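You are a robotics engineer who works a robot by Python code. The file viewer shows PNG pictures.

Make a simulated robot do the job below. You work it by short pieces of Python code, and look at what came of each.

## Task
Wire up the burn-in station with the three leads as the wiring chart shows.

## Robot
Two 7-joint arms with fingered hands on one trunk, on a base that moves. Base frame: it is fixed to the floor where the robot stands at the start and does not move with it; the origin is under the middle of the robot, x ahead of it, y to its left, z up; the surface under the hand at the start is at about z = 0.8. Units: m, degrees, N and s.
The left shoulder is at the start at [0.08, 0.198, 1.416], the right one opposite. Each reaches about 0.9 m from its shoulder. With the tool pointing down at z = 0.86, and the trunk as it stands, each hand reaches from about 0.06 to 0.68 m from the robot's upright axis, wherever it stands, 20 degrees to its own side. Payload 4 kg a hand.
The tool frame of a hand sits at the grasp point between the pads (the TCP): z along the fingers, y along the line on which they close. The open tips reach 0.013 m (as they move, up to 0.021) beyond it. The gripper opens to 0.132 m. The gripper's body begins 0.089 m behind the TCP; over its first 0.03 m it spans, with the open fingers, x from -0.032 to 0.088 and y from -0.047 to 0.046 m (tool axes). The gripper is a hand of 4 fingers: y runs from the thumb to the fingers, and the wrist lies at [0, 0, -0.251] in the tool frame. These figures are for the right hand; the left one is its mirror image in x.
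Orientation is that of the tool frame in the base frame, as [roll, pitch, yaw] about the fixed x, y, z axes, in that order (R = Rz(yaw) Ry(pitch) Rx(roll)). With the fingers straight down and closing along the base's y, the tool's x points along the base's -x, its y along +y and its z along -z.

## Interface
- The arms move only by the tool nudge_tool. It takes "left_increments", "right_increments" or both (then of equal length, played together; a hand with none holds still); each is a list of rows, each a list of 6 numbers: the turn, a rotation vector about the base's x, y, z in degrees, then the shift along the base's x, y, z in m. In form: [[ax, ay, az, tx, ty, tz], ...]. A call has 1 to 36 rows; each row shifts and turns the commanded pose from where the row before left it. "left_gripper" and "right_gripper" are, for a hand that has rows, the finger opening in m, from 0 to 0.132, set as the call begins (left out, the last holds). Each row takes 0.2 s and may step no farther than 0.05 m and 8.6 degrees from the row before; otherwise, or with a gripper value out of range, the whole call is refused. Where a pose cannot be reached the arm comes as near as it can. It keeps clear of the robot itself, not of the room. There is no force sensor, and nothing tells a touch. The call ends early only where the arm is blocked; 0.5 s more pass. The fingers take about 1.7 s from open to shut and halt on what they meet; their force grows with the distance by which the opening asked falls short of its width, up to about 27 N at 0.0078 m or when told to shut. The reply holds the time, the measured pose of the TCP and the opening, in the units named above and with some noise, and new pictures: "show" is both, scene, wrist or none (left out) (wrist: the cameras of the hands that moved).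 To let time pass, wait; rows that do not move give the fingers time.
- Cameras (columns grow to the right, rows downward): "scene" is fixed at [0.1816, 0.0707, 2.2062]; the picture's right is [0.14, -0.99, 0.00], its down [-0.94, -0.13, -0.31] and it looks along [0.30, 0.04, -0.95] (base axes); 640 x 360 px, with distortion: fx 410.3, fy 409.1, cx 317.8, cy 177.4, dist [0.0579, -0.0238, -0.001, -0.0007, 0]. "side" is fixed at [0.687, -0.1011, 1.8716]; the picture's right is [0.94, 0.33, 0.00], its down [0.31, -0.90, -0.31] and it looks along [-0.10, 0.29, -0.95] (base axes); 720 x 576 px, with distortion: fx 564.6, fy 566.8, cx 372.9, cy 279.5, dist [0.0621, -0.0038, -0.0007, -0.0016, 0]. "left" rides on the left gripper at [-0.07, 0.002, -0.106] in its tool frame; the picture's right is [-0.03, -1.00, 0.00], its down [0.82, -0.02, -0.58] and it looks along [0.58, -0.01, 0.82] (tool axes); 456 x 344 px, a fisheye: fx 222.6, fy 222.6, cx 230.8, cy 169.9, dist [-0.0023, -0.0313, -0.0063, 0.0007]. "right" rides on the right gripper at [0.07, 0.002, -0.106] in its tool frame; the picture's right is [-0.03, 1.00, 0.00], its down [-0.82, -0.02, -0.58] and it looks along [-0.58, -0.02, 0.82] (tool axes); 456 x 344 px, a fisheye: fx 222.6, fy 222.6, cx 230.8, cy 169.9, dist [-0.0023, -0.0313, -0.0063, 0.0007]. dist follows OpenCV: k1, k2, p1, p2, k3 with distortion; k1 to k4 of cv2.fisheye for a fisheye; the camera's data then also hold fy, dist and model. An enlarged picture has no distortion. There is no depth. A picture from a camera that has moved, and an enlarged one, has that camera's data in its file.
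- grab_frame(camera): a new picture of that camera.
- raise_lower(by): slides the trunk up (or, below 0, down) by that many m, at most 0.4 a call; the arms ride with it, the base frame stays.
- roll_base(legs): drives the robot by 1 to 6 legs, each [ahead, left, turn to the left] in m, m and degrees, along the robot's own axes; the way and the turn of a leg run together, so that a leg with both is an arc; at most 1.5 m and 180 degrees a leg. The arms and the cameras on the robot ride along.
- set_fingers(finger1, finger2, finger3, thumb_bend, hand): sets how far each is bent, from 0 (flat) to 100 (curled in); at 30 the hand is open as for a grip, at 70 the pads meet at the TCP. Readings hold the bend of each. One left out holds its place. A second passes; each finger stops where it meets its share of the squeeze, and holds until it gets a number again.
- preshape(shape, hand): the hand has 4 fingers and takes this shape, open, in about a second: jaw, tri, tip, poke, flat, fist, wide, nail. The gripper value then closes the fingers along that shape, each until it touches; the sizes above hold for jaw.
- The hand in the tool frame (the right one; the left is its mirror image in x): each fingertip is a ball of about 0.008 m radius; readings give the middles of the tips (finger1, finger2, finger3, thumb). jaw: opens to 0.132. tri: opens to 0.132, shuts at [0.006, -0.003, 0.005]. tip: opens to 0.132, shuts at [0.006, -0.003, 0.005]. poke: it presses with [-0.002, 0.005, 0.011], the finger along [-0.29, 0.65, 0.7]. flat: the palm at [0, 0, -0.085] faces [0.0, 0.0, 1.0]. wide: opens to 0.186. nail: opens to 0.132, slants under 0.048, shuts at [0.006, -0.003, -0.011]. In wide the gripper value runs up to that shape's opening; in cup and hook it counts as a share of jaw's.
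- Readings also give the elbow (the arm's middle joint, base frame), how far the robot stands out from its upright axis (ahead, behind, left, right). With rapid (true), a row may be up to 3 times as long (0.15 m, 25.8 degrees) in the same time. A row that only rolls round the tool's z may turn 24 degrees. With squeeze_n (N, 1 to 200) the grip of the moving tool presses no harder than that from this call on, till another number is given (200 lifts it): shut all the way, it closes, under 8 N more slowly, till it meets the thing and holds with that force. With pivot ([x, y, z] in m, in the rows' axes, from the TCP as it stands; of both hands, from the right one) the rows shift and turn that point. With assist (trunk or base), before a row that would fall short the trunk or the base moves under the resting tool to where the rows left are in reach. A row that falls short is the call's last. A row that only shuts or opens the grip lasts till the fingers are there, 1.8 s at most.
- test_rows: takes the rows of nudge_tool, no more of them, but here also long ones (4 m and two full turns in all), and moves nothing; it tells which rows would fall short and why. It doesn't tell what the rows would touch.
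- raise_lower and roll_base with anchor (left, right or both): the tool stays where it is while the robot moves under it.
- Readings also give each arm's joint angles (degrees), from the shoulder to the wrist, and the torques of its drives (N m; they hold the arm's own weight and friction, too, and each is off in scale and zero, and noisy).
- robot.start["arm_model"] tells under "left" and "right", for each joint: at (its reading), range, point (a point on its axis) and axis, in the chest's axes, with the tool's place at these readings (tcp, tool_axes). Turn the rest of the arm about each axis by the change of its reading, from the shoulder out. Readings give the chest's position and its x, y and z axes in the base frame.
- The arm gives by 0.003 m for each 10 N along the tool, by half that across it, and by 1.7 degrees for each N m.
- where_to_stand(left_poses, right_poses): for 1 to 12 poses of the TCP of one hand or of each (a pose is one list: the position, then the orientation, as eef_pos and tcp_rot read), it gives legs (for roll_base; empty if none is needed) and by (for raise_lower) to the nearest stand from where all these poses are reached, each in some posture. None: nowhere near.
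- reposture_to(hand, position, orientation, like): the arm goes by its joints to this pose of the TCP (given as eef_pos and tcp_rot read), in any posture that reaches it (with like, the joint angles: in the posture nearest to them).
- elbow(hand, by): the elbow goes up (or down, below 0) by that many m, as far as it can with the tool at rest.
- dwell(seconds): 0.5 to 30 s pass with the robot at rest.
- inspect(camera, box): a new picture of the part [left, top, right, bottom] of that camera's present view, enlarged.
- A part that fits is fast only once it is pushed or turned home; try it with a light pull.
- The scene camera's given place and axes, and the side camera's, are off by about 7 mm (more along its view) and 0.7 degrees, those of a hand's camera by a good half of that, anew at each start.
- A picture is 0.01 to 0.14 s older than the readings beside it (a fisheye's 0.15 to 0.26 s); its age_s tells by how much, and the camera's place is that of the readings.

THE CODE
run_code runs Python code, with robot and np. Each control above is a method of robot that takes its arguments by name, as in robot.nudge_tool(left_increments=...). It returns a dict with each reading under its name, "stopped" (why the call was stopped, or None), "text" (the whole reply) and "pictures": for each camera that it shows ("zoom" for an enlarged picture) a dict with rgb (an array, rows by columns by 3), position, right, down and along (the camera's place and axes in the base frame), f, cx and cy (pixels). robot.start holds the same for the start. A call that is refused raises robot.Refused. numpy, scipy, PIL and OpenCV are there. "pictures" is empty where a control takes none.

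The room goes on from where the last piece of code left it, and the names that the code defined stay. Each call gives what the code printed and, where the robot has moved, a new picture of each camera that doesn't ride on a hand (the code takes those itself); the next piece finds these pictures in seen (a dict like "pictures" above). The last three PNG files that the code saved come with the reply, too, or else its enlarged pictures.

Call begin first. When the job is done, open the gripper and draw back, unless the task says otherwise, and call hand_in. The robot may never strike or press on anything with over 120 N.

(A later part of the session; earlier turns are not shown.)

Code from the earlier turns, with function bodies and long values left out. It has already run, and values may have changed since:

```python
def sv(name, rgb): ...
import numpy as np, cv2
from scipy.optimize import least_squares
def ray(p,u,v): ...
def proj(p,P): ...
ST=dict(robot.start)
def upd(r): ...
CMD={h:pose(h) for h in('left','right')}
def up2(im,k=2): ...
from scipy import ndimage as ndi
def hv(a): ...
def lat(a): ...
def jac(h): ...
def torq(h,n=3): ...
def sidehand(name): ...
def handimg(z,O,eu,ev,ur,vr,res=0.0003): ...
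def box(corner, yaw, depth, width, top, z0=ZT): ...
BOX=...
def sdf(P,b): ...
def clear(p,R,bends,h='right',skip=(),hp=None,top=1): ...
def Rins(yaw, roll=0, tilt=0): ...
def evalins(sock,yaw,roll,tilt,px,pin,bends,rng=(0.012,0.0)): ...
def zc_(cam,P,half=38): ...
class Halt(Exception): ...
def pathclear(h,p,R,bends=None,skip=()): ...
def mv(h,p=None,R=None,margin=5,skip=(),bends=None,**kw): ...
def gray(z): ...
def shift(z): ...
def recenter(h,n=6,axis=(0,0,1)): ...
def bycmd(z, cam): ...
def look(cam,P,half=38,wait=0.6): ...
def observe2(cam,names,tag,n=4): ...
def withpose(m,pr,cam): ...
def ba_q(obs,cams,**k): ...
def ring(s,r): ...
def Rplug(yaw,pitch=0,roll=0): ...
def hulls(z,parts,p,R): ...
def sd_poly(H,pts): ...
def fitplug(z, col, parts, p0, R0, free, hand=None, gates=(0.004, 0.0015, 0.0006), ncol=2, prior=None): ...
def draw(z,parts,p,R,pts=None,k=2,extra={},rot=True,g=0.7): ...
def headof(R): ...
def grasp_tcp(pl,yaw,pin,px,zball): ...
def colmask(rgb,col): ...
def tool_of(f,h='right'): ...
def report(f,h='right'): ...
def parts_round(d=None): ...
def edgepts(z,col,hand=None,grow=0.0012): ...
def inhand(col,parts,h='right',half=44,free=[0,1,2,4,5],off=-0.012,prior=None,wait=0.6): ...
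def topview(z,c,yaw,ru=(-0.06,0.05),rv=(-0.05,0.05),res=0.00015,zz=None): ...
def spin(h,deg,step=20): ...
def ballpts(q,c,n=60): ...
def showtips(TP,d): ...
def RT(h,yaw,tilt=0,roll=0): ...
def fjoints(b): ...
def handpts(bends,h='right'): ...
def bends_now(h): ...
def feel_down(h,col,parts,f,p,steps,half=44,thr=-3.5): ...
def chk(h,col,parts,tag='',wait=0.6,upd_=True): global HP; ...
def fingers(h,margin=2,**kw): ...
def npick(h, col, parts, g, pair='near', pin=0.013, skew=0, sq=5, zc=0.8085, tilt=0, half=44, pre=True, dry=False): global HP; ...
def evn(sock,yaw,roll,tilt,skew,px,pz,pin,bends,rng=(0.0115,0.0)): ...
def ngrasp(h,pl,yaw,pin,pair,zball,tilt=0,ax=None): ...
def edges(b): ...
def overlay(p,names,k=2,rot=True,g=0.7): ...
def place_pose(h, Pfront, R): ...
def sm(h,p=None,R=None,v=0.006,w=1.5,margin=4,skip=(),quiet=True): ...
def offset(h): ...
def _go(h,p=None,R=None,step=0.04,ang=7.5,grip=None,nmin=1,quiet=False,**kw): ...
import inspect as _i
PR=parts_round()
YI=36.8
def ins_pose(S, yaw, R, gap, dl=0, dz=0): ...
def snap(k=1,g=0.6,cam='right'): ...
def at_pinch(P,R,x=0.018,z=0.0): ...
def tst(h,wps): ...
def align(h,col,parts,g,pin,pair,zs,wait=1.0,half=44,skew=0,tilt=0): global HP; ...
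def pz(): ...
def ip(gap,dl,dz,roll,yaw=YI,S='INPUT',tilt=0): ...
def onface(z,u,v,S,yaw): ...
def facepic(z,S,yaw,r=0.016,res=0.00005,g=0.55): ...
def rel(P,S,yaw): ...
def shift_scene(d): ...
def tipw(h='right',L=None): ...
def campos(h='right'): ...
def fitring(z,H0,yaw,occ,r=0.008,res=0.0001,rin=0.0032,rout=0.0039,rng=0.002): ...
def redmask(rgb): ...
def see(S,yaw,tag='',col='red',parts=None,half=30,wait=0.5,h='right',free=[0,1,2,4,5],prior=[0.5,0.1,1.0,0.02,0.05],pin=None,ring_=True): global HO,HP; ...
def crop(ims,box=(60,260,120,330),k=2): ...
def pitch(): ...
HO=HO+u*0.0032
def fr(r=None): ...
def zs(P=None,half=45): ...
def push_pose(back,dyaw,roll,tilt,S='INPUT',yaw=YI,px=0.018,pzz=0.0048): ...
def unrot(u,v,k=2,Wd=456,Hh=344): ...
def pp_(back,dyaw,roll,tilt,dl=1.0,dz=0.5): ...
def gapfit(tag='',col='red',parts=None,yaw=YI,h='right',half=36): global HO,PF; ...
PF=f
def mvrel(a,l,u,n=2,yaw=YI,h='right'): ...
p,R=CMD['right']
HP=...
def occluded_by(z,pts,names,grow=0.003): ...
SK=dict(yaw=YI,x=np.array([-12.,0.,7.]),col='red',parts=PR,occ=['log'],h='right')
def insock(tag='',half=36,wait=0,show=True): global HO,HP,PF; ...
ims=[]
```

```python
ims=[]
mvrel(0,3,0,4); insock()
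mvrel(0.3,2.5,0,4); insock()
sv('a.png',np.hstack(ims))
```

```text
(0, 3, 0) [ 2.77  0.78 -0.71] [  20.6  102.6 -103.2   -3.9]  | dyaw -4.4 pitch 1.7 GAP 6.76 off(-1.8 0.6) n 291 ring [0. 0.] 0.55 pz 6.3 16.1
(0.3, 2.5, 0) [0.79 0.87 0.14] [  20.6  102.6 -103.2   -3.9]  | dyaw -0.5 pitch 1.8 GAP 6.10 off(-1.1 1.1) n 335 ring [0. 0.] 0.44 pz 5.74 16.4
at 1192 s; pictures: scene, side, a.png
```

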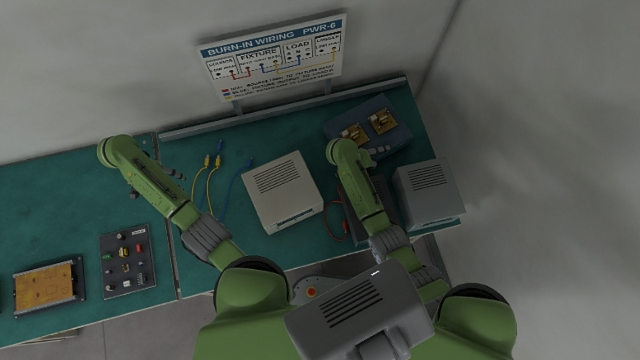

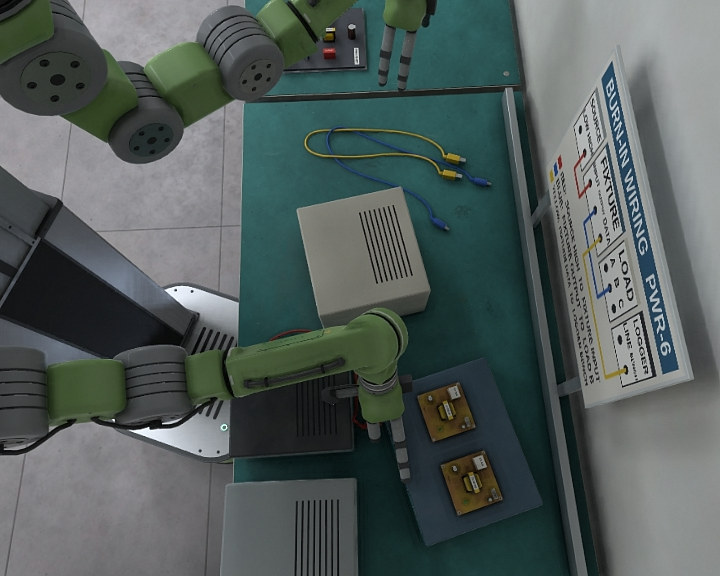

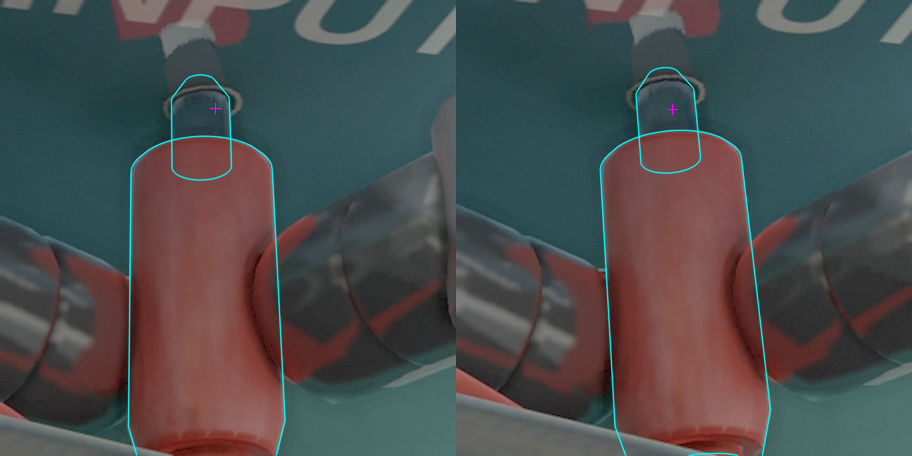

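```python
def fitring(z,H0,yaw,occ,rng=0.002,rm=0.00355):
    g=cv2.GaussianBlur(np.asarray(z['rgb']).astype(np.float32).mean(2),(0,0),0.6)
    m=np.ones(g.shape,np.uint8)
    for Hh in occ[:1]: cv2.fillConvexPoly(m,np.round(Hh).astype(np.int32),0)
    an=np.radians(np.arange(-25,206,6)); e=np.cos(an)[:,None]*lat(yaw)+np.sin(an)[:,None]*np.array([0,0,1.])
    def score(a,b):
        C=np.array(H0)+lat(yaw)*a+[0,0,b]; V=[]
        for r in (rm-0.00055,rm,rm+0.0007):
            uv=proj(z,C+e*r); V.append(ndi.map_coordinates(g,[uv[:,1],uv[:,0]],order=1,mode='nearest'))
        ok=ndi.map_coordinates(m,[uv[:,1],uv[:,0]],order=0,mode='nearest')>0
        return np.clip(np.minimum(V[1]-V[0],V[1]-V[2])/(V[1]+5),-0.05,0.3)[ok].sum()/len(an)/0.3
    best=(-9,0,0)
    for st,rg in [(0.00025,rng),(0.00005,0.00025)]:
        a0,b0=best[1:]
        for a in np.arange(a0-rg,a0+rg+1e-9,st):
            for b in np.arange(b0-rg,b0+rg+1e-9,st):
                s=score(a,b)
                if s>best[0]: best=(s,a,b)
    return np.array(H0)+lat(yaw)*best[1]+[0,0,best[2]],round(best[0],2),0
src=_i.getsource(insock).replace('sc>0.55','sc>0.2'); exec(src)
HO=HO+lat(YI)*-0.0012
ims=[]; insock()
for a in [(1.0,0,0),(0.8,0,0),(0,0.8,0),(0,0,-0.8),(0,-0.8,0),(0,-0.8,0.8),(0,0,0.8),(0,0.8,0)]:
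    mvrel(*a,2); insock()
sv('a.png',np.vstack([crop(ims[:5],(40,200,130,290),2)[:, :1280],crop(ims[5:9],(40,200,130,290),2)]))
```

```text
| dyaw -0.3 pitch 2.3 GAP 6.16 off(0.3 -1.0) n 333 ring [-0.4   2.45] 0.97 pz 5.59 16.3
(1.0, 0, 0) [ 2.89  0.88 -0.17] [  20.6  102.6 -103.2   -3.9]  | dyaw 1.6 pitch 1.7 GAP 5.94 off(0.7 -1.3) n 359 ring [-1.45  2.5 ] 0.96 pz 5.63 15.5
(0.8, 0, 0) [ 3.42  1.21 -0.65] [  20.6  102.6 -103.2   -3.9]  | dyaw 1.4 pitch 1.4 GAP 5.20 off(1.0 -2.2) n 360 ring [-1.7   3.25] 0.91 pz 5.67 15.5
(0, 0.8, 0) [1.65 0.38 0.09] [  18.   102.6 -103.2   -4.1]  | dyaw 5.2 pitch -0.7 GAP 6.57 off(0.0 -0.0) n 314 ring [-0.1   1.45] 0.96 pz 5.07 14.3
(0, 0, -0.8) [ 1.66  0.96 -0.55] [  18.   102.6 -103.2   -3.3]  | dyaw 3.3 pitch 1.4 GAP 6.78 off(-0.0 -0.0) n 300 ring [-0.4   1.05] 0.95 pz 4.95 13.9
(0, -0.8, 0) [ 1.32  0.27 -0.56] [  18.   102.6 -103.2   -3.3]  | dyaw 1.0 pitch 0.9 GAP 6.69 off(-0.0 -0.1) n 296 ring [-0.3   1.15] 0.98 pz 4.83 14.0
(0, -0.8, 0.8) [ 1.94  0.23 -0.06] [  18.   102.6 -103.2   -3.3]  | dyaw -0.7 pitch -2.7 GAP 6.99 off(-0.1 -0.0) n 297 ring [-0.45  0.6 ] 0.96 pz 4.73 13.7
(0, 0, 0.8) [ 2.    0.82 -0.43] [  17.4  102.6 -103.2   -7. ]  | dyaw 2.2 pitch -4.5 GAP 6.86 off(0.0 -0.0) n 294 ring [-0.5   0.05] 0.93 pz 5.86 14.0
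(0, 0.8, 0) [ 1.74  0.57 -0.44] [  17.4  102.6 -103.2   -7. ]  | dyaw 2.8 pitch -3.9 GAP 6.98 off(-0.0 -0.0) n 322 ring [-0.05  1.05] 0.95 pz 5.07 13.9
at 1201 s; pictures: scene, side, a.png
```

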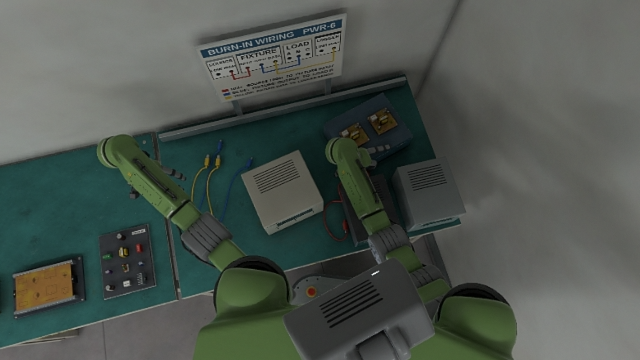

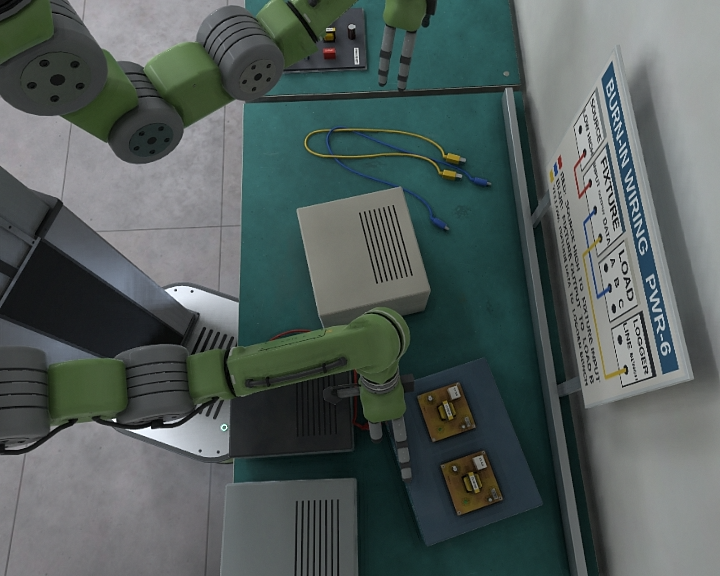

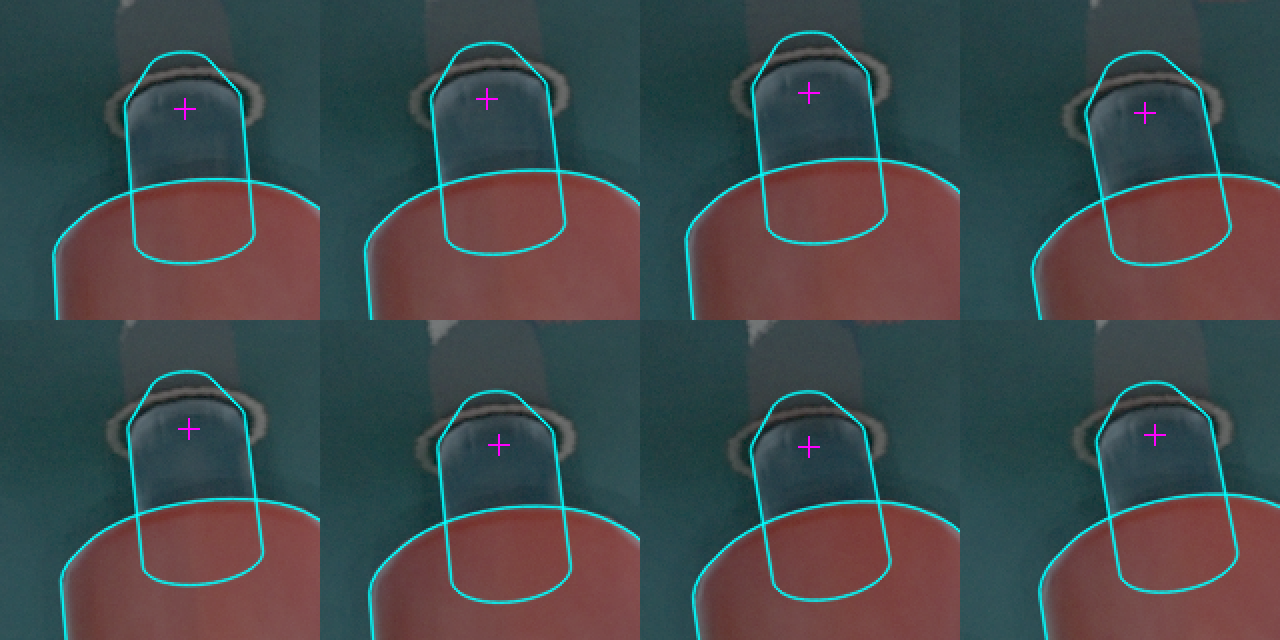

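```python
ims=[]
mvrel(0.5,-0.8,-1.0,2); insock()
upd(robot.set_fingers(hand='right',finger1=62,thumb_bend=62)); upd(robot.dwell(seconds=0.5)); print(fr(),np.round(np.array(ST['right_fingertips'])[[0,3],1:]*1000,1).ravel()); insock()
def center_on(pin,dyaw=0,roll=-23,tilt=0,pzz=0.0052,px=0.018,margin=1):
    R=Rins(SK['yaw']+dyaw,roll,tilt); G=PF['p']-PF['R'][:,0]*pin*0.001
    sm(SK['h'],G-R@[px,0,pzz],R,v=0.0015,w=1,margin=margin); upd(robot.dwell(seconds=0.5)); insock('centred'); print('   in tool y',(HP[0]-HP[1][:,0]*pin*0.001)[1]*1000,fr())
center_on(18)
sv('a.png',np.hstack(ims))
```

```text
(0.5, -0.8, -1.0) [ 2.65  0.38 -0.26] [  17.4  102.6 -103.2   -7. ]  | dyaw 2.1 pitch -1.1 GAP 6.79 off(0.0 -0.3) n 332 ring [-0.3   1.25] 0.95 pz 5.24 13.6
[ 1.69  0.42 -0.66] [ 24.2   7.  -16.5   2.8]
 | dyaw 2.0 pitch -1.5 GAP 6.95 off(-0.1 -0.0) n 542 ring [-0.05  0.55] 0.95 pz 5.6 13.4
centred | dyaw 2.1 pitch -0.4 GAP 6.76 off(-0.0 -0.0) n 208 ring [0.1  0.65] 0.94 pz 5.67 18.2
   in tool y -0.07744448652532987 [-0.22 -0.23 -0.31]
at 1208 s; pictures: scene, side, a.png
```

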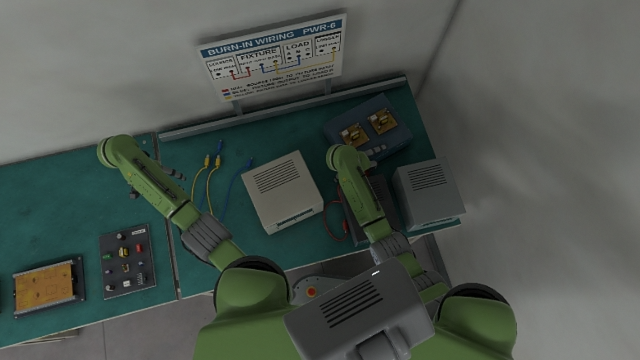

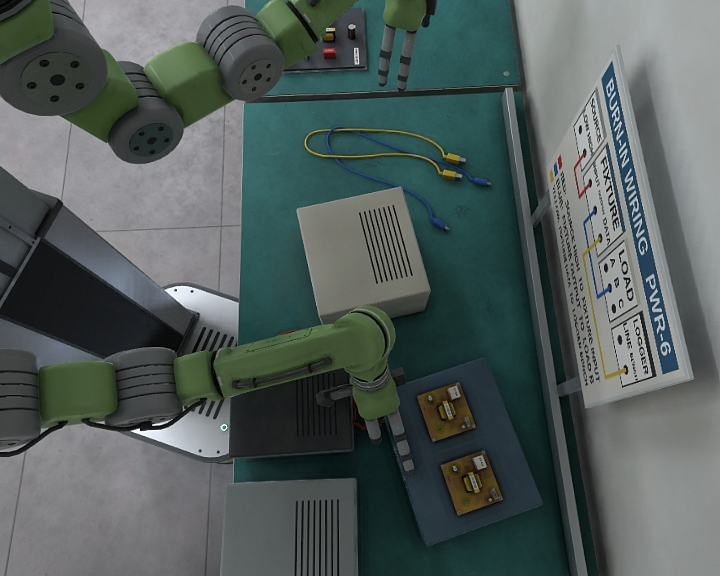

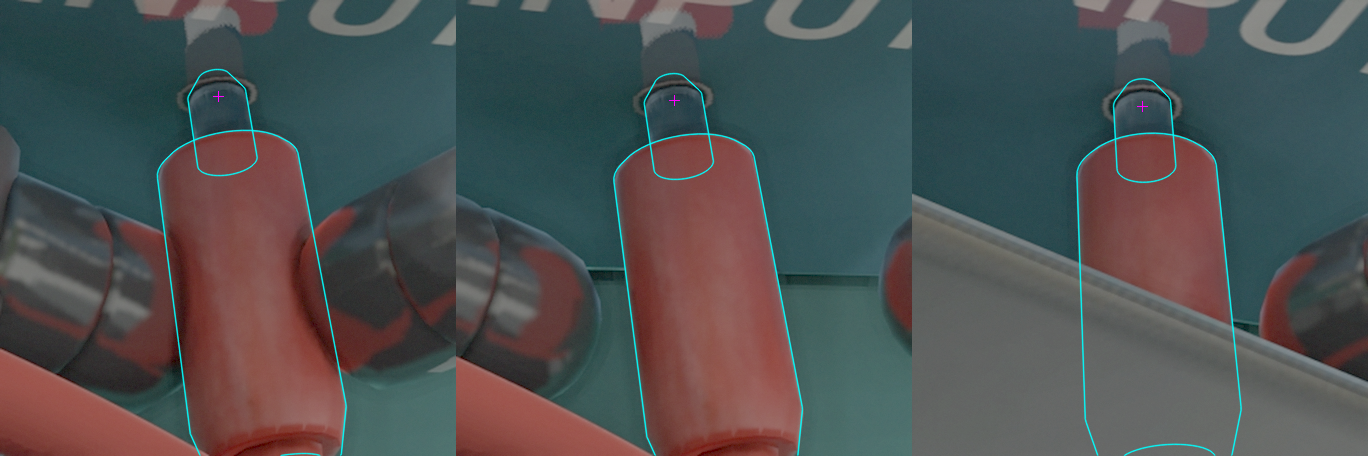

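```python
ims=[]
def tips(h='right'): return np.round(np.array(ST[h+'_fingertips'])[[0,3],1:]*1000,1).ravel()
for b in [57,60,64.5]:
    upd(robot.set_fingers(hand='right',finger1=b,thumb_bend=b)); print(b,tips(),ST['right_bend'],fr())
insock()
sv('a.png',np.hstack(ims)); sv('b.png',snap(2))
```

```text
57 [ 27.3   5.6 -25.5   2.5] [58.0, 1.0, 0.0, 57.0] [-1.07 -0.49  0.66]
60 [ 24.6   6.3 -19.1   2.7] [60.0, 1.0, 0.0, 60.0] [-0.95 -0.31  0.34]
64.5 [ 20.1   4.1 -13.2   1.8] [63.0, 1.0, 0.0, 65.0] [-0.61 -0.38  0.17]
 | dyaw -0.5 pitch -0.4 GAP 6.95 off(-0.2 -0.0) n 201 ring [0.2 0.6] 0.95 pz 5.22 18.0
at 1211 s; pictures: scene, side, a.png, b.png
```

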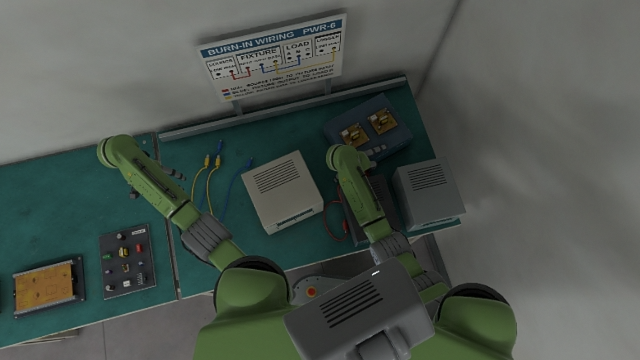

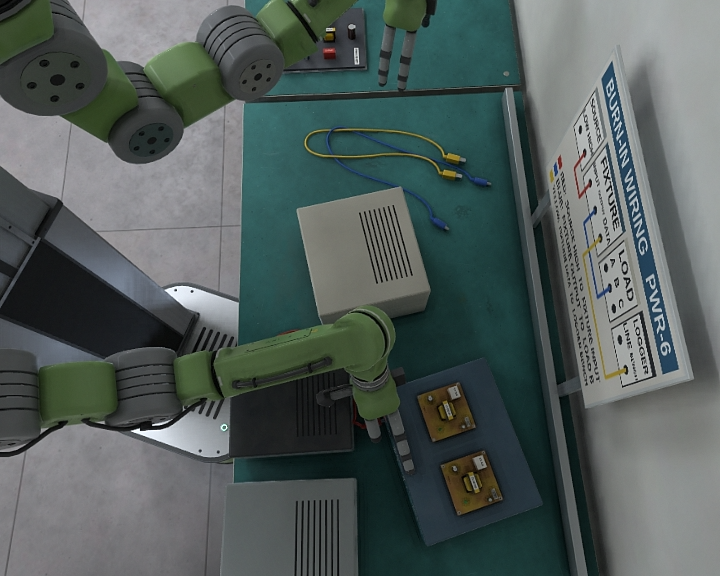

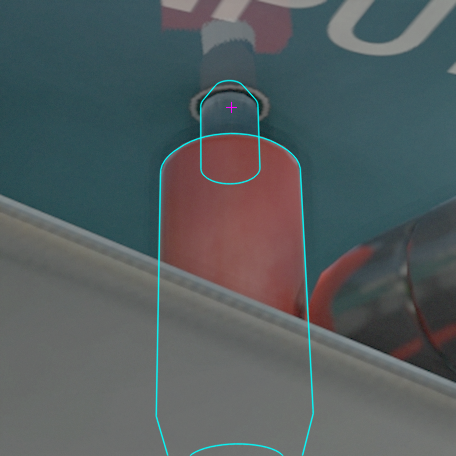

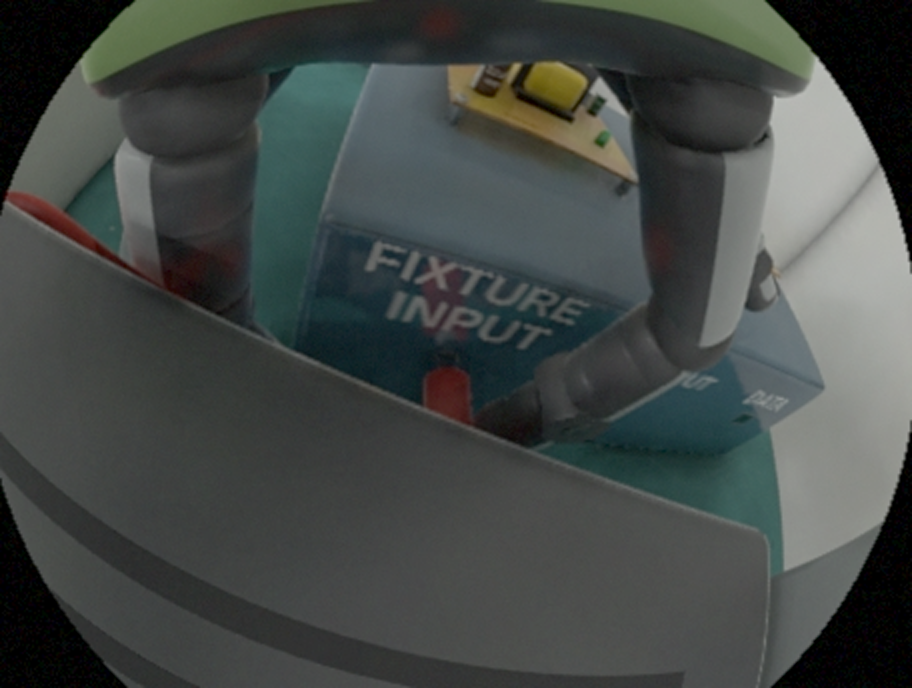

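```python
ims=[]
p,R=CMD['right']; _go('right',p+R[:,2]*0.0018-R[:,1]*0.0025+hv(YI)*0.001,R,quiet=True,nmin=3); upd(robot.dwell(seconds=0.5)); insock()
upd(robot.set_fingers(hand='right',finger1=69,thumb_bend=68)); print(tips(),ST['right_bend'],fr(),end=' '); insock()
upd(robot.nudge_tool(right_increments=[[0]*6],squeeze_n=200)); upd(robot.dwell(seconds=0.7)); print(tips(),ST['right_bend'],fr(),end=' '); insock()
sv('a.png',np.hstack(ims))
```

```text
| dyaw -1.0 pitch -1.2 GAP 7.13 off(-0.1 -0.0) n 239 ring [-0.6   0.35] 0.96 pz 2.97 16.8
[17.6  7.3 -6.9  3. ] [63.0, 1.0, 0.0, 69.0] [ 0.21 -0.89 -0.23]  | dyaw -1.9 pitch 1.3 GAP 7.08 off(-0.2 -0.0) n 231 ring [-0.7   0.45] 0.97 pz 3.64 16.9
[16.5  6.6 -6.8  0.4] [64.0, 1.0, 0.0, 79.0] [-0.07 -0.69  0.14]  | dyaw -5.8 pitch -4.1 GAP 7.32 off(0.0 -0.6) n 220 ring [-0.7  0.5] 0.98 pz 1.51 16.8
at 1215 s; pictures: scene, side, a.png
```

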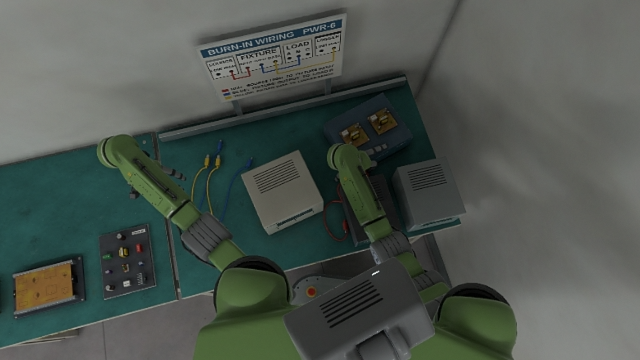

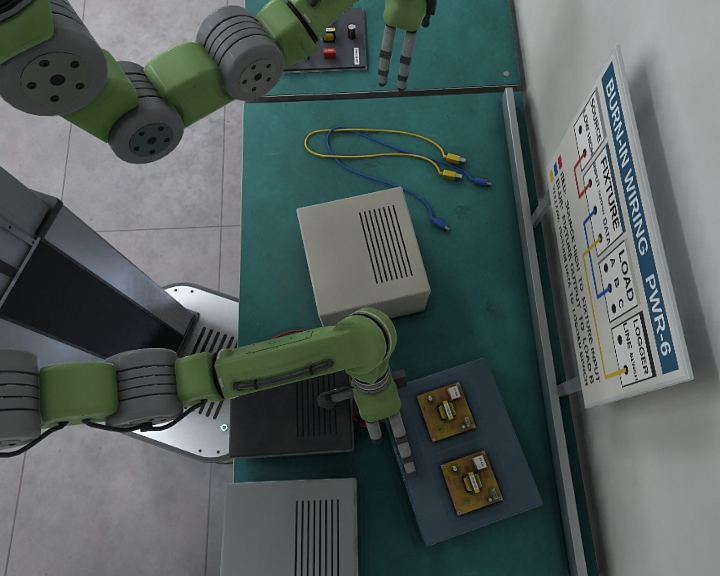

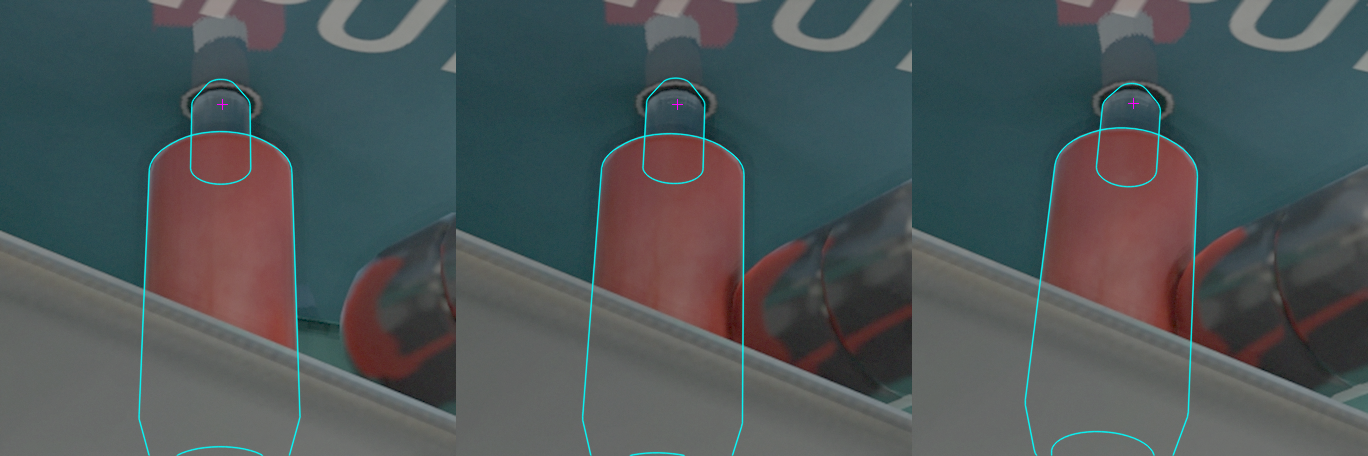

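```python
ims=[]
upd(robot.nudge_tool(right_increments=[[0]*6],squeeze_n=5))
upd(robot.set_fingers(hand='right',finger1=61,thumb_bend=61)); upd(robot.dwell(seconds=0.5)); print(tips(),ST['right_bend'],fr(),end=' '); insock()
print(np.round(jac('right'),3)); print(ST['right_joint torques'])
sv('a.png',np.hstack(ims))
```

```text
[ 25.5   8.3 -17.5   2.7] [59.0, 1.0, 0.0, 62.0] [ 0.17 -0.26 -0.34]  | dyaw -3.1 pitch -0.4 GAP 6.78 off(0.0 -0.6) n 233 ring [-0.65  0.45] 0.98 pz 3.45 17.2
[[ 0.175  0.43   0.295  0.198 -0.11  -0.208  0.   ]
 [-0.478  0.262  0.179  0.121  0.203  0.026  0.   ]
 [ 0.     0.499  0.444  0.315 -0.098 -0.06   0.   ]]
[0.53, 18.02, 9.2, 5.88, -0.22, -0.03, -0.12]
at 1218 s; pictures: scene, side, a.png
```

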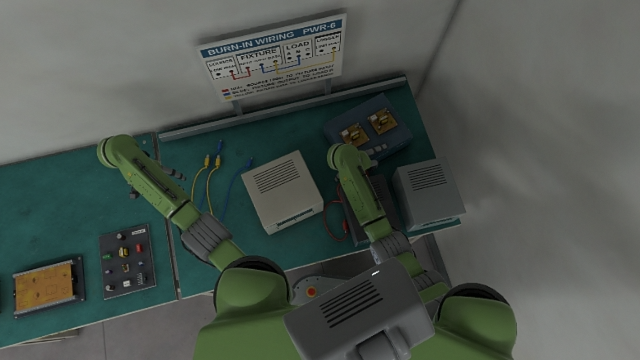

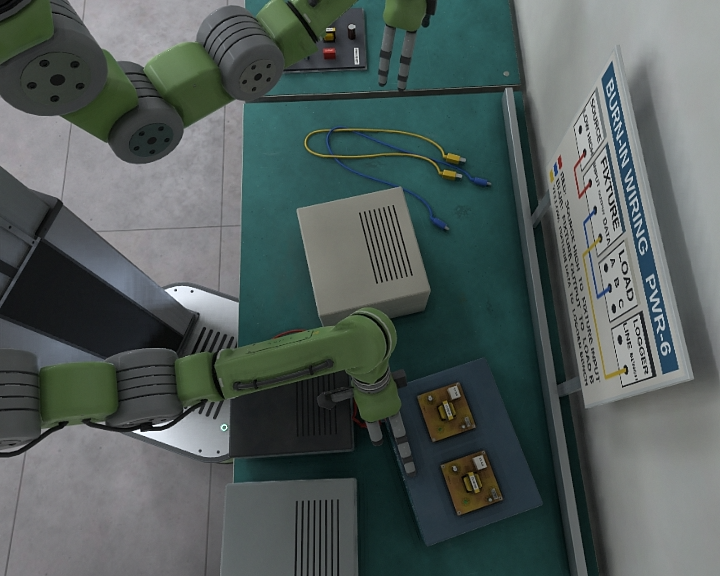

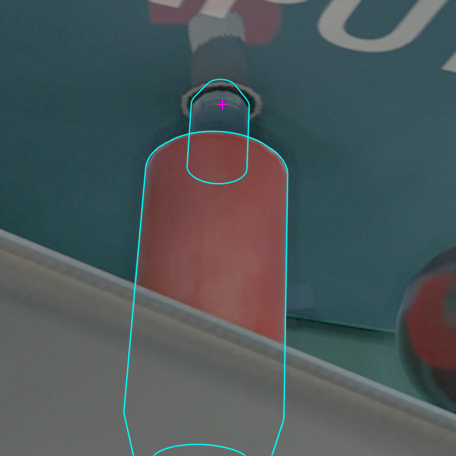

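```python
def ball_pose(back,dl,dz,dyaw,roll,tilt,tip,yaw=None):
    yaw=SK['yaw'] if yaw is None else yaw
    R=Rins(yaw+dyaw,roll,tilt); return HO-hv(yaw)*back*0.001+lat(yaw)*dl*0.001+[0,0,dz*0.001]-R@np.array(tip),R
for b in [66,70,72,74,76,80]: print(b,np.round(fjoints(b)[-1]*1000,1))
hq=handpts([60,0,0,72]); tp=[0.018,-0.004,0.003]
res=[]
for dyaw in [-10,-13,-16,-19,-22]:
    for roll in [-26,-23,-20,-16,-10,-5,0]:
        for tilt in [3,0,-3,-6,-9]:
            cs=[clear(*ball_pose(bk,1.5,-1,dyaw,roll,tilt,tp),None,hp=hq) for bk in (46,26)]
            res.append((min(c[0] for c in cs),dyaw,roll,tilt,cs))
for r in sorted(res,reverse=True)[:14]: print(r)
```

```text
66 [15.  5.]
70 [15.  5.]
72 [15.  5.]
74 [15.  5.]
76 [15.  5.]
80 [15.  5.]
(2.7, -16, -20, 0, [(3.9, 'log', 'palm'), (2.7, 'fix', 'f1.1')])
(2.6, -13, -16, 0, [(3.2, 'log', 'f1.0'), (2.6, 'fix', 'f3.2')])
(2.6, -16, -16, 0, [(4.2, 'log', 'f4.0'), (2.6, 'fix', 'f1.1')])
(2.4, -13, -20, 0, [(2.4, 'log', 'palm'), (3.1, 'fix', 'f3.2')])
(2.4, -16, -10, 0, [(4.1, 'log', 'f4.0'), (2.4, 'fix', 'f1.0')])
(2.3, -13, -10, 0, [(3.3, 'log', 'f1.0'), (2.3, 'fix', 'f3.2')])
(2.2, -16, 0, 0, [(4.0, 'log', 'f4.0'), (2.2, 'fix', 'f1.0')])
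(2.1, -13, -20, -3, [(4.8, 'log', 'palm'), (2.1, 'fix', 'f3.2')])
(2.0, -13, -23, -6, [(2.8, 'table', 'f2.2'), (2.0, 'fix', 'f3.2')])
(2.0, -16, -5, 0, [(4.0, 'log', 'f4.0'), (2.0, 'fix', 'f1.0')])
(1.9, -13, -23, -3, [(1.9, 'log', 'palm'), (3.3, 'fix', 'f3.2')])
(1.5, -16, -20, 3, [(1.5, 'log', 'f4.0'), (4.1, 'fix', 'f1.1')])
(1.4, -16, -16, 3, [(1.4, 'log', 'f4.0'), (4.2, 'fix', 'f1.1')])
(1.3, -13, -16, -3, [(5.1, 'log', 'f1.1'), (1.3, 'fix', 'f3.2')])
at 1218 s; pictures: none, as the robot has not moved
```

```python
ims=[]
HO=HO+lat(YI)*-0.0004+[0,0,0.0004]
tp=np.array([0.018,-0.002,0.003])
b_=[59,0,0,62]
for a in [(33,-1,-0.5,-8,-22,-2),(40,-1,-0.5,-13,-20,-4),(46,0.5,-1,-14,-20,-5)]:
    sm('right',*ball_pose(*a,tp),v=0.002,w=1,margin=0.5); upd(robot.dwell(seconds=0.5)); print(a,fr(),clear(*CMD['right'],b_),tips()); zs()
sv('a.png',np.hstack(ims)); sv('b.png',snap(2))
```

```text
(33, -1, -0.5, -8, -22, -2) [ 0.36 -0.01 -0.42] (3.5, 'fix', 'f3.2') [ 26.    8.1 -17.5   2.7]
(40, -1, -0.5, -13, -20, -4) [ 1.03  0.04 -0.2 ] (10.5, 'log', 'f1.1') [ 26.    8.1 -17.5   2.7]
(46, 0.5, -1, -14, -20, -5) [ 2.28  0.4  -1.16] (6.0, 'log', 'f1.1') [ 26.    8.1 -17.5   2.7]
at 1228 s; pictures: scene, side, a.png, b.png
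```

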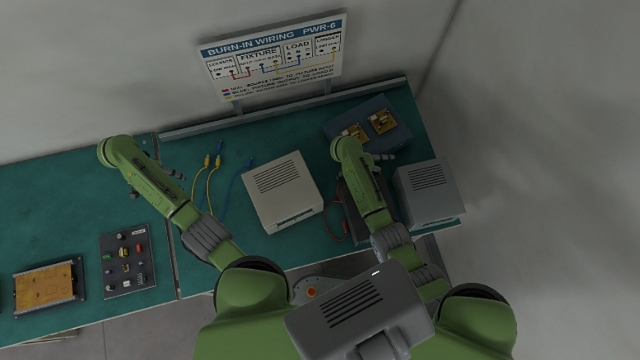

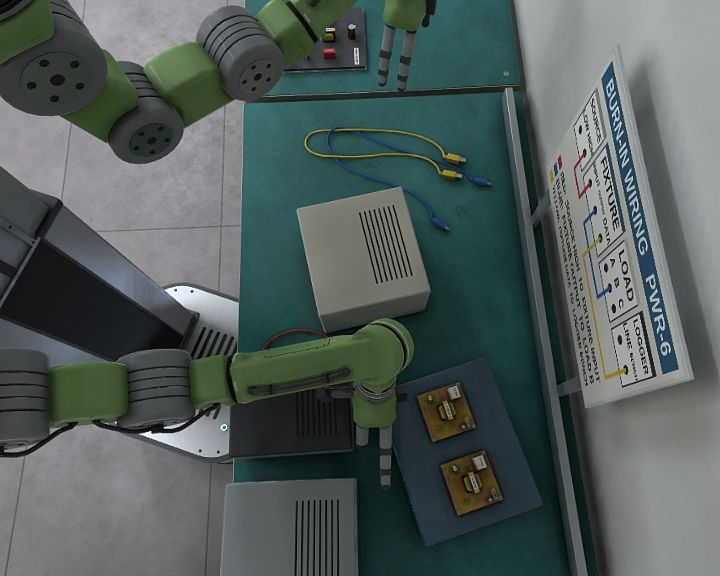

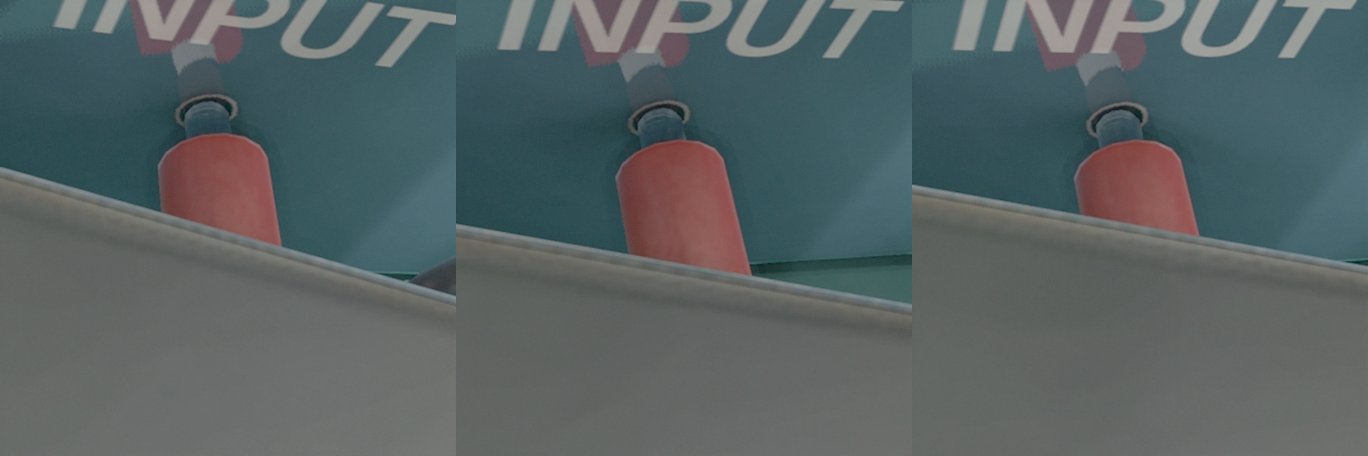

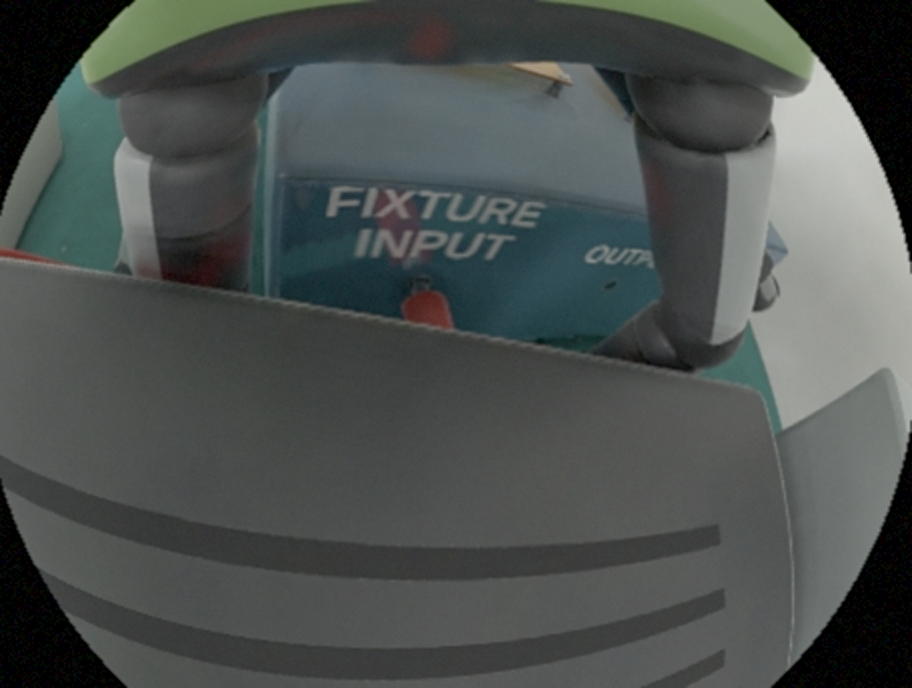

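```python
ims=[]; t0=torq('right',2)
def ball(i=3,h='right'): p,R=CMD[h]; return rel(p+R@np.array(ST[h+'_fingertips'][i]),HO,SK['yaw'])
def rear(L=0.028): return rel(PF['p']-PF['R'][:,0]*L,HO,SK['yaw'])
insock(); print('rear',rear(),'ball',ball())
for b in [65,67.5,70]:
    upd(robot.set_fingers(hand='right',thumb_bend=b)); upd(robot.dwell(seconds=0.5)); print(b,tips(),fr(),end=' '); insock(); print('     rear',rear(),'ball',ball())
    if SK['x'][0]<-8: break
sv('a.png',crop(ims,(40,330,90,370),1))
```

```text
| dyaw -3.8 pitch -1.6 GAP 6.53 off(0.4 -1.2) n 164 ring [-0.1  0.9] 0.95 pz -4.43 1.7
rear [-34.44  -2.01   0.67] ball [-51.2   14.05   4.73]
65 [ 23.6   5.1 -11.7   2.1] [-0.03 -0.08  0.3 ]  | dyaw -3.9 pitch -1.8 GAP 6.53 off(0.4 -1.3) n 165 ring [-0.15  0.95] 0.96 pz -4.45 1.7
     rear [-34.43  -2.08   0.78] ball [-49.11   8.77   3.25]
67.5 [23.6  5.1 -9.5  1.8] [0.11 0.03 0.05]  | dyaw -4.8 pitch -1.6 GAP 6.50 off(0.4 -1.3) n 164 ring [-0.1   0.95] 0.98 pz -4.46 1.7
     rear [-34.36  -2.6    0.63] ball [-48.37   6.72   2.76]
70 [23.6  5.1 -3.4  1.8] [ 0.29 -0.04  0.13]  | dyaw -10.7 pitch -0.3 GAP 6.43 off(0.3 -1.5) n 161 ring [-0.15  1.  ] 0.98 pz -4.4 1.6
     rear [-33.84  -6.19  -0.35] ball [-46.6    1.27   0.64]
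at 1234 s; pictures: scene, side, a.png
```

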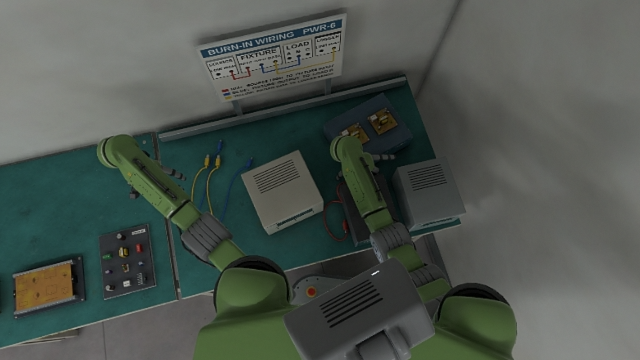

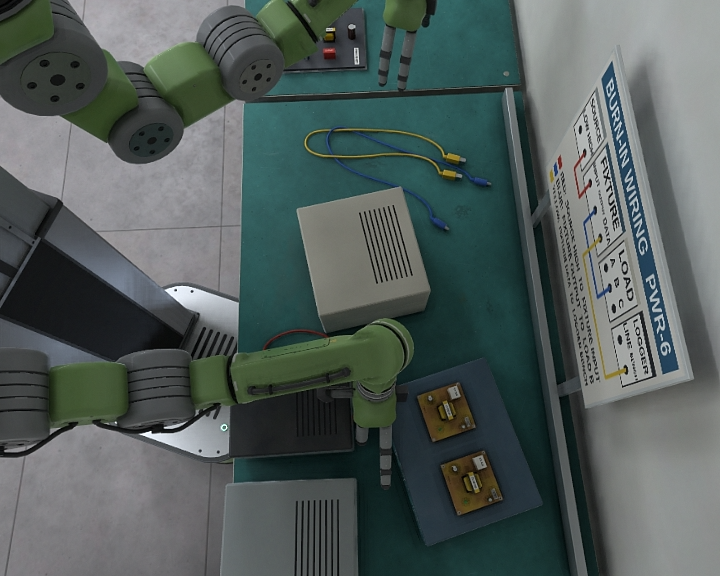

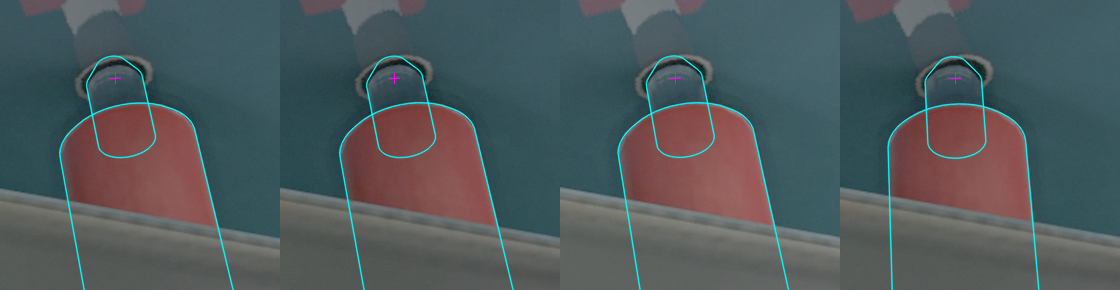

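```python
ims=[]
def st2(tag=''):
    print(tag,tips(),fr(),end=' '); insock(); print('     rear',rear(),'L',ball(0),'R',ball(3))
upd(robot.set_fingers(hand='right',thumb_bend=67)); upd(robot.dwell(seconds=0.5)); st2('thumb back')
for b in [65,68]:
    upd(robot.set_fingers(hand='right',finger1=b)); upd(robot.dwell(seconds=0.5)); st2(b)
sv('a.png',crop(ims,(40,330,90,370),1))
```

```text
thumb back [23.6  5.1 -8.5  2.1] [-0.14 -0.03  0.18]  | dyaw -8.5 pitch -0.9 GAP 7.05 off(0.0 -0.9) n 159 ring [0.   0.85] 0.98 pz -4.92 1.0
     rear [-34.66  -5.14   0.56] L [-40.34 -22.14 -11.74] R [-48.57   5.8    2.17]
65 [16.3  4.5 -8.5  2.1] [-0.33  0.13  0.18]  | dyaw -8.4 pitch -0.7 GAP 7.04 off(0.0 -0.8) n 159 ring [-0.05  0.9 ] 0.97 pz -4.97 1.0
     rear [-34.66  -5.11   0.52] L [-42.47 -15.83  -8.63] R [-48.57   5.8    2.17]
68 [ 11.8   6.1 -10.3   2.8] [-0.12 -0.19  0.2 ]  | dyaw -7.4 pitch -1.6 GAP 7.18 off(0.1 -0.7) n 161 ring [-0.1   0.95] 0.98 pz -5.18 0.8
     rear [-34.87  -4.58   1.18] L [-43.38 -11.12  -8.62] R [-48.81   7.74   2.11]
at 1238 s; pictures: scene, side, a.png
```

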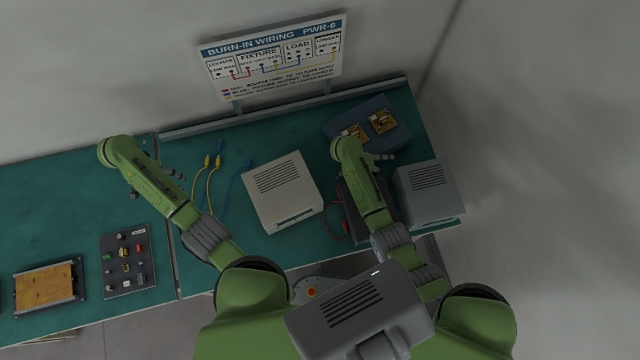

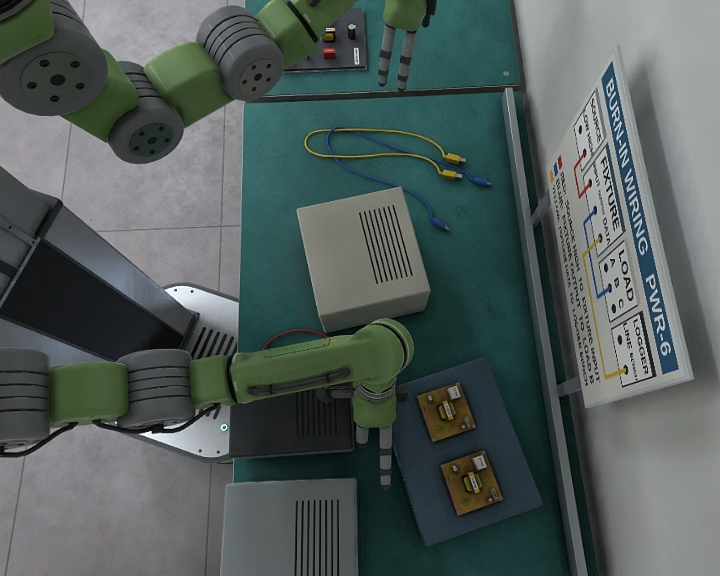

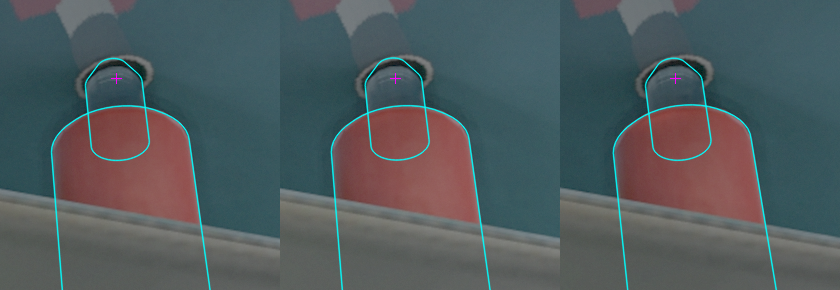

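```python
ims=[]
mvrel(0,0,1.5,2); print(); st2('up')
upd(robot.set_fingers(hand='right',finger1=71,thumb_bend=70)); upd(robot.dwell(seconds=0.5)); st2('closed')
sv('a.png',crop(ims,(40,330,90,370),1))
```

```text
(0, 0, 1.5) [0.18 0.12 0.3 ] [  11.4  102.6 -103.2  -10.3] 
up [ 11.4   5.3 -10.3   2.8] [0.18 0.12 0.3 ]  | dyaw -7.1 pitch -3.5 GAP 7.36 off(0.1 -0.6) n 194 ring [-0.35  1.3 ] 0.98 pz -4.53 0.6
     rear [-35.02  -4.67   2.83] L [-42.86 -10.87  -6.28] R [-48.81   7.74   3.61]
closed [ 7.3  4.6 -7.2  3.6] [-0.16  0.09  0.34]  | dyaw -7.0 pitch -10.1 GAP 7.54 off(0.3 -1.0) n 205 ring [-0.3  1.2] 0.94 pz -4.87 0.6
     rear [-34.73  -4.28   6.45] L [-44.44  -7.57  -4.15] R [-47.57   5.35   1.74]
at 1241 s; pictures: scene, side, a.png
```

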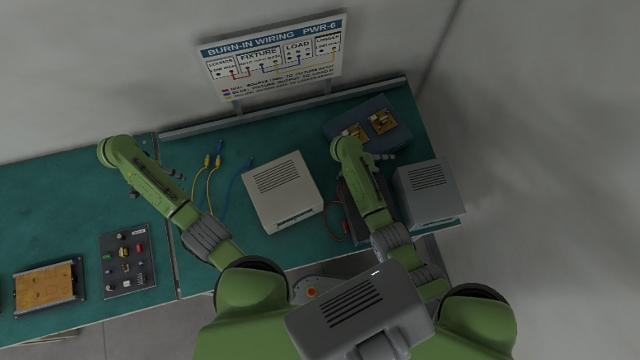

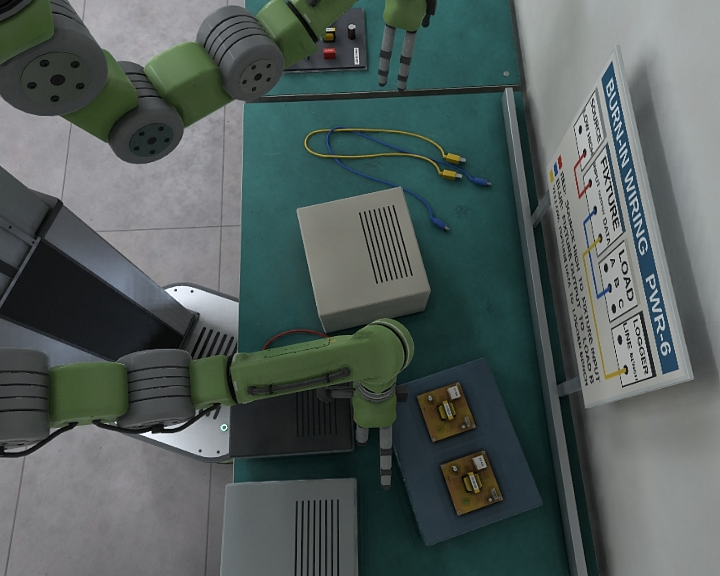

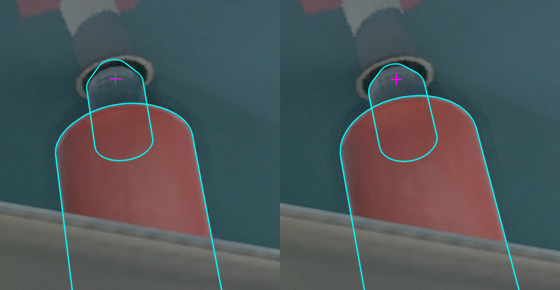

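```python
ims=[]
mvrel(0,4,-4,4); print(); st2('v')
upd(robot.set_fingers(hand='right',finger1=63,thumb_bend=63)); upd(robot.dwell(seconds=0.5)); st2('open')
print(clear(*CMD['right'],[63,0,0,63],top=3))
sv('a.png',crop(ims,(40,330,90,370),1))
```

```text
(0, 4, -4) [ 0.12 -0.14 -0.17] [   7.3  102.6 -103.2   -5.8] 
v [ 7.3  4.6 -5.8  3.9] [ 0.12 -0.14 -0.17]  | dyaw -7.2 pitch -10.0 GAP 8.22 off(0.0 -0.6) n 155 ring [0.4  0.65] 0.96 pz -9.57 -1.4
     rear [-35.38  -4.07   6.41] L [-44.44  -3.57  -8.15] R [-47.69   8.05  -2.99]
open [ 16.3   4.7 -15.8   3.7] [-0.08 -0.23  0.31]  | dyaw -8.4 pitch -10.4 GAP 8.20 off(0.0 -0.7) n 155 ring [0.5  0.65] 0.96 pz -9.53 -1.3
     rear [-35.22  -4.72   6.52] L [-42.51 -11.77 -11.32] R [-49.45  17.25   0.58]
[(3.6, 'fix', 'f2.0'), (7.0, 'log', 'f1.1'), (7.4, 'table', 'f2.2')]
at 1244 s; pictures: scene, side, a.png
```

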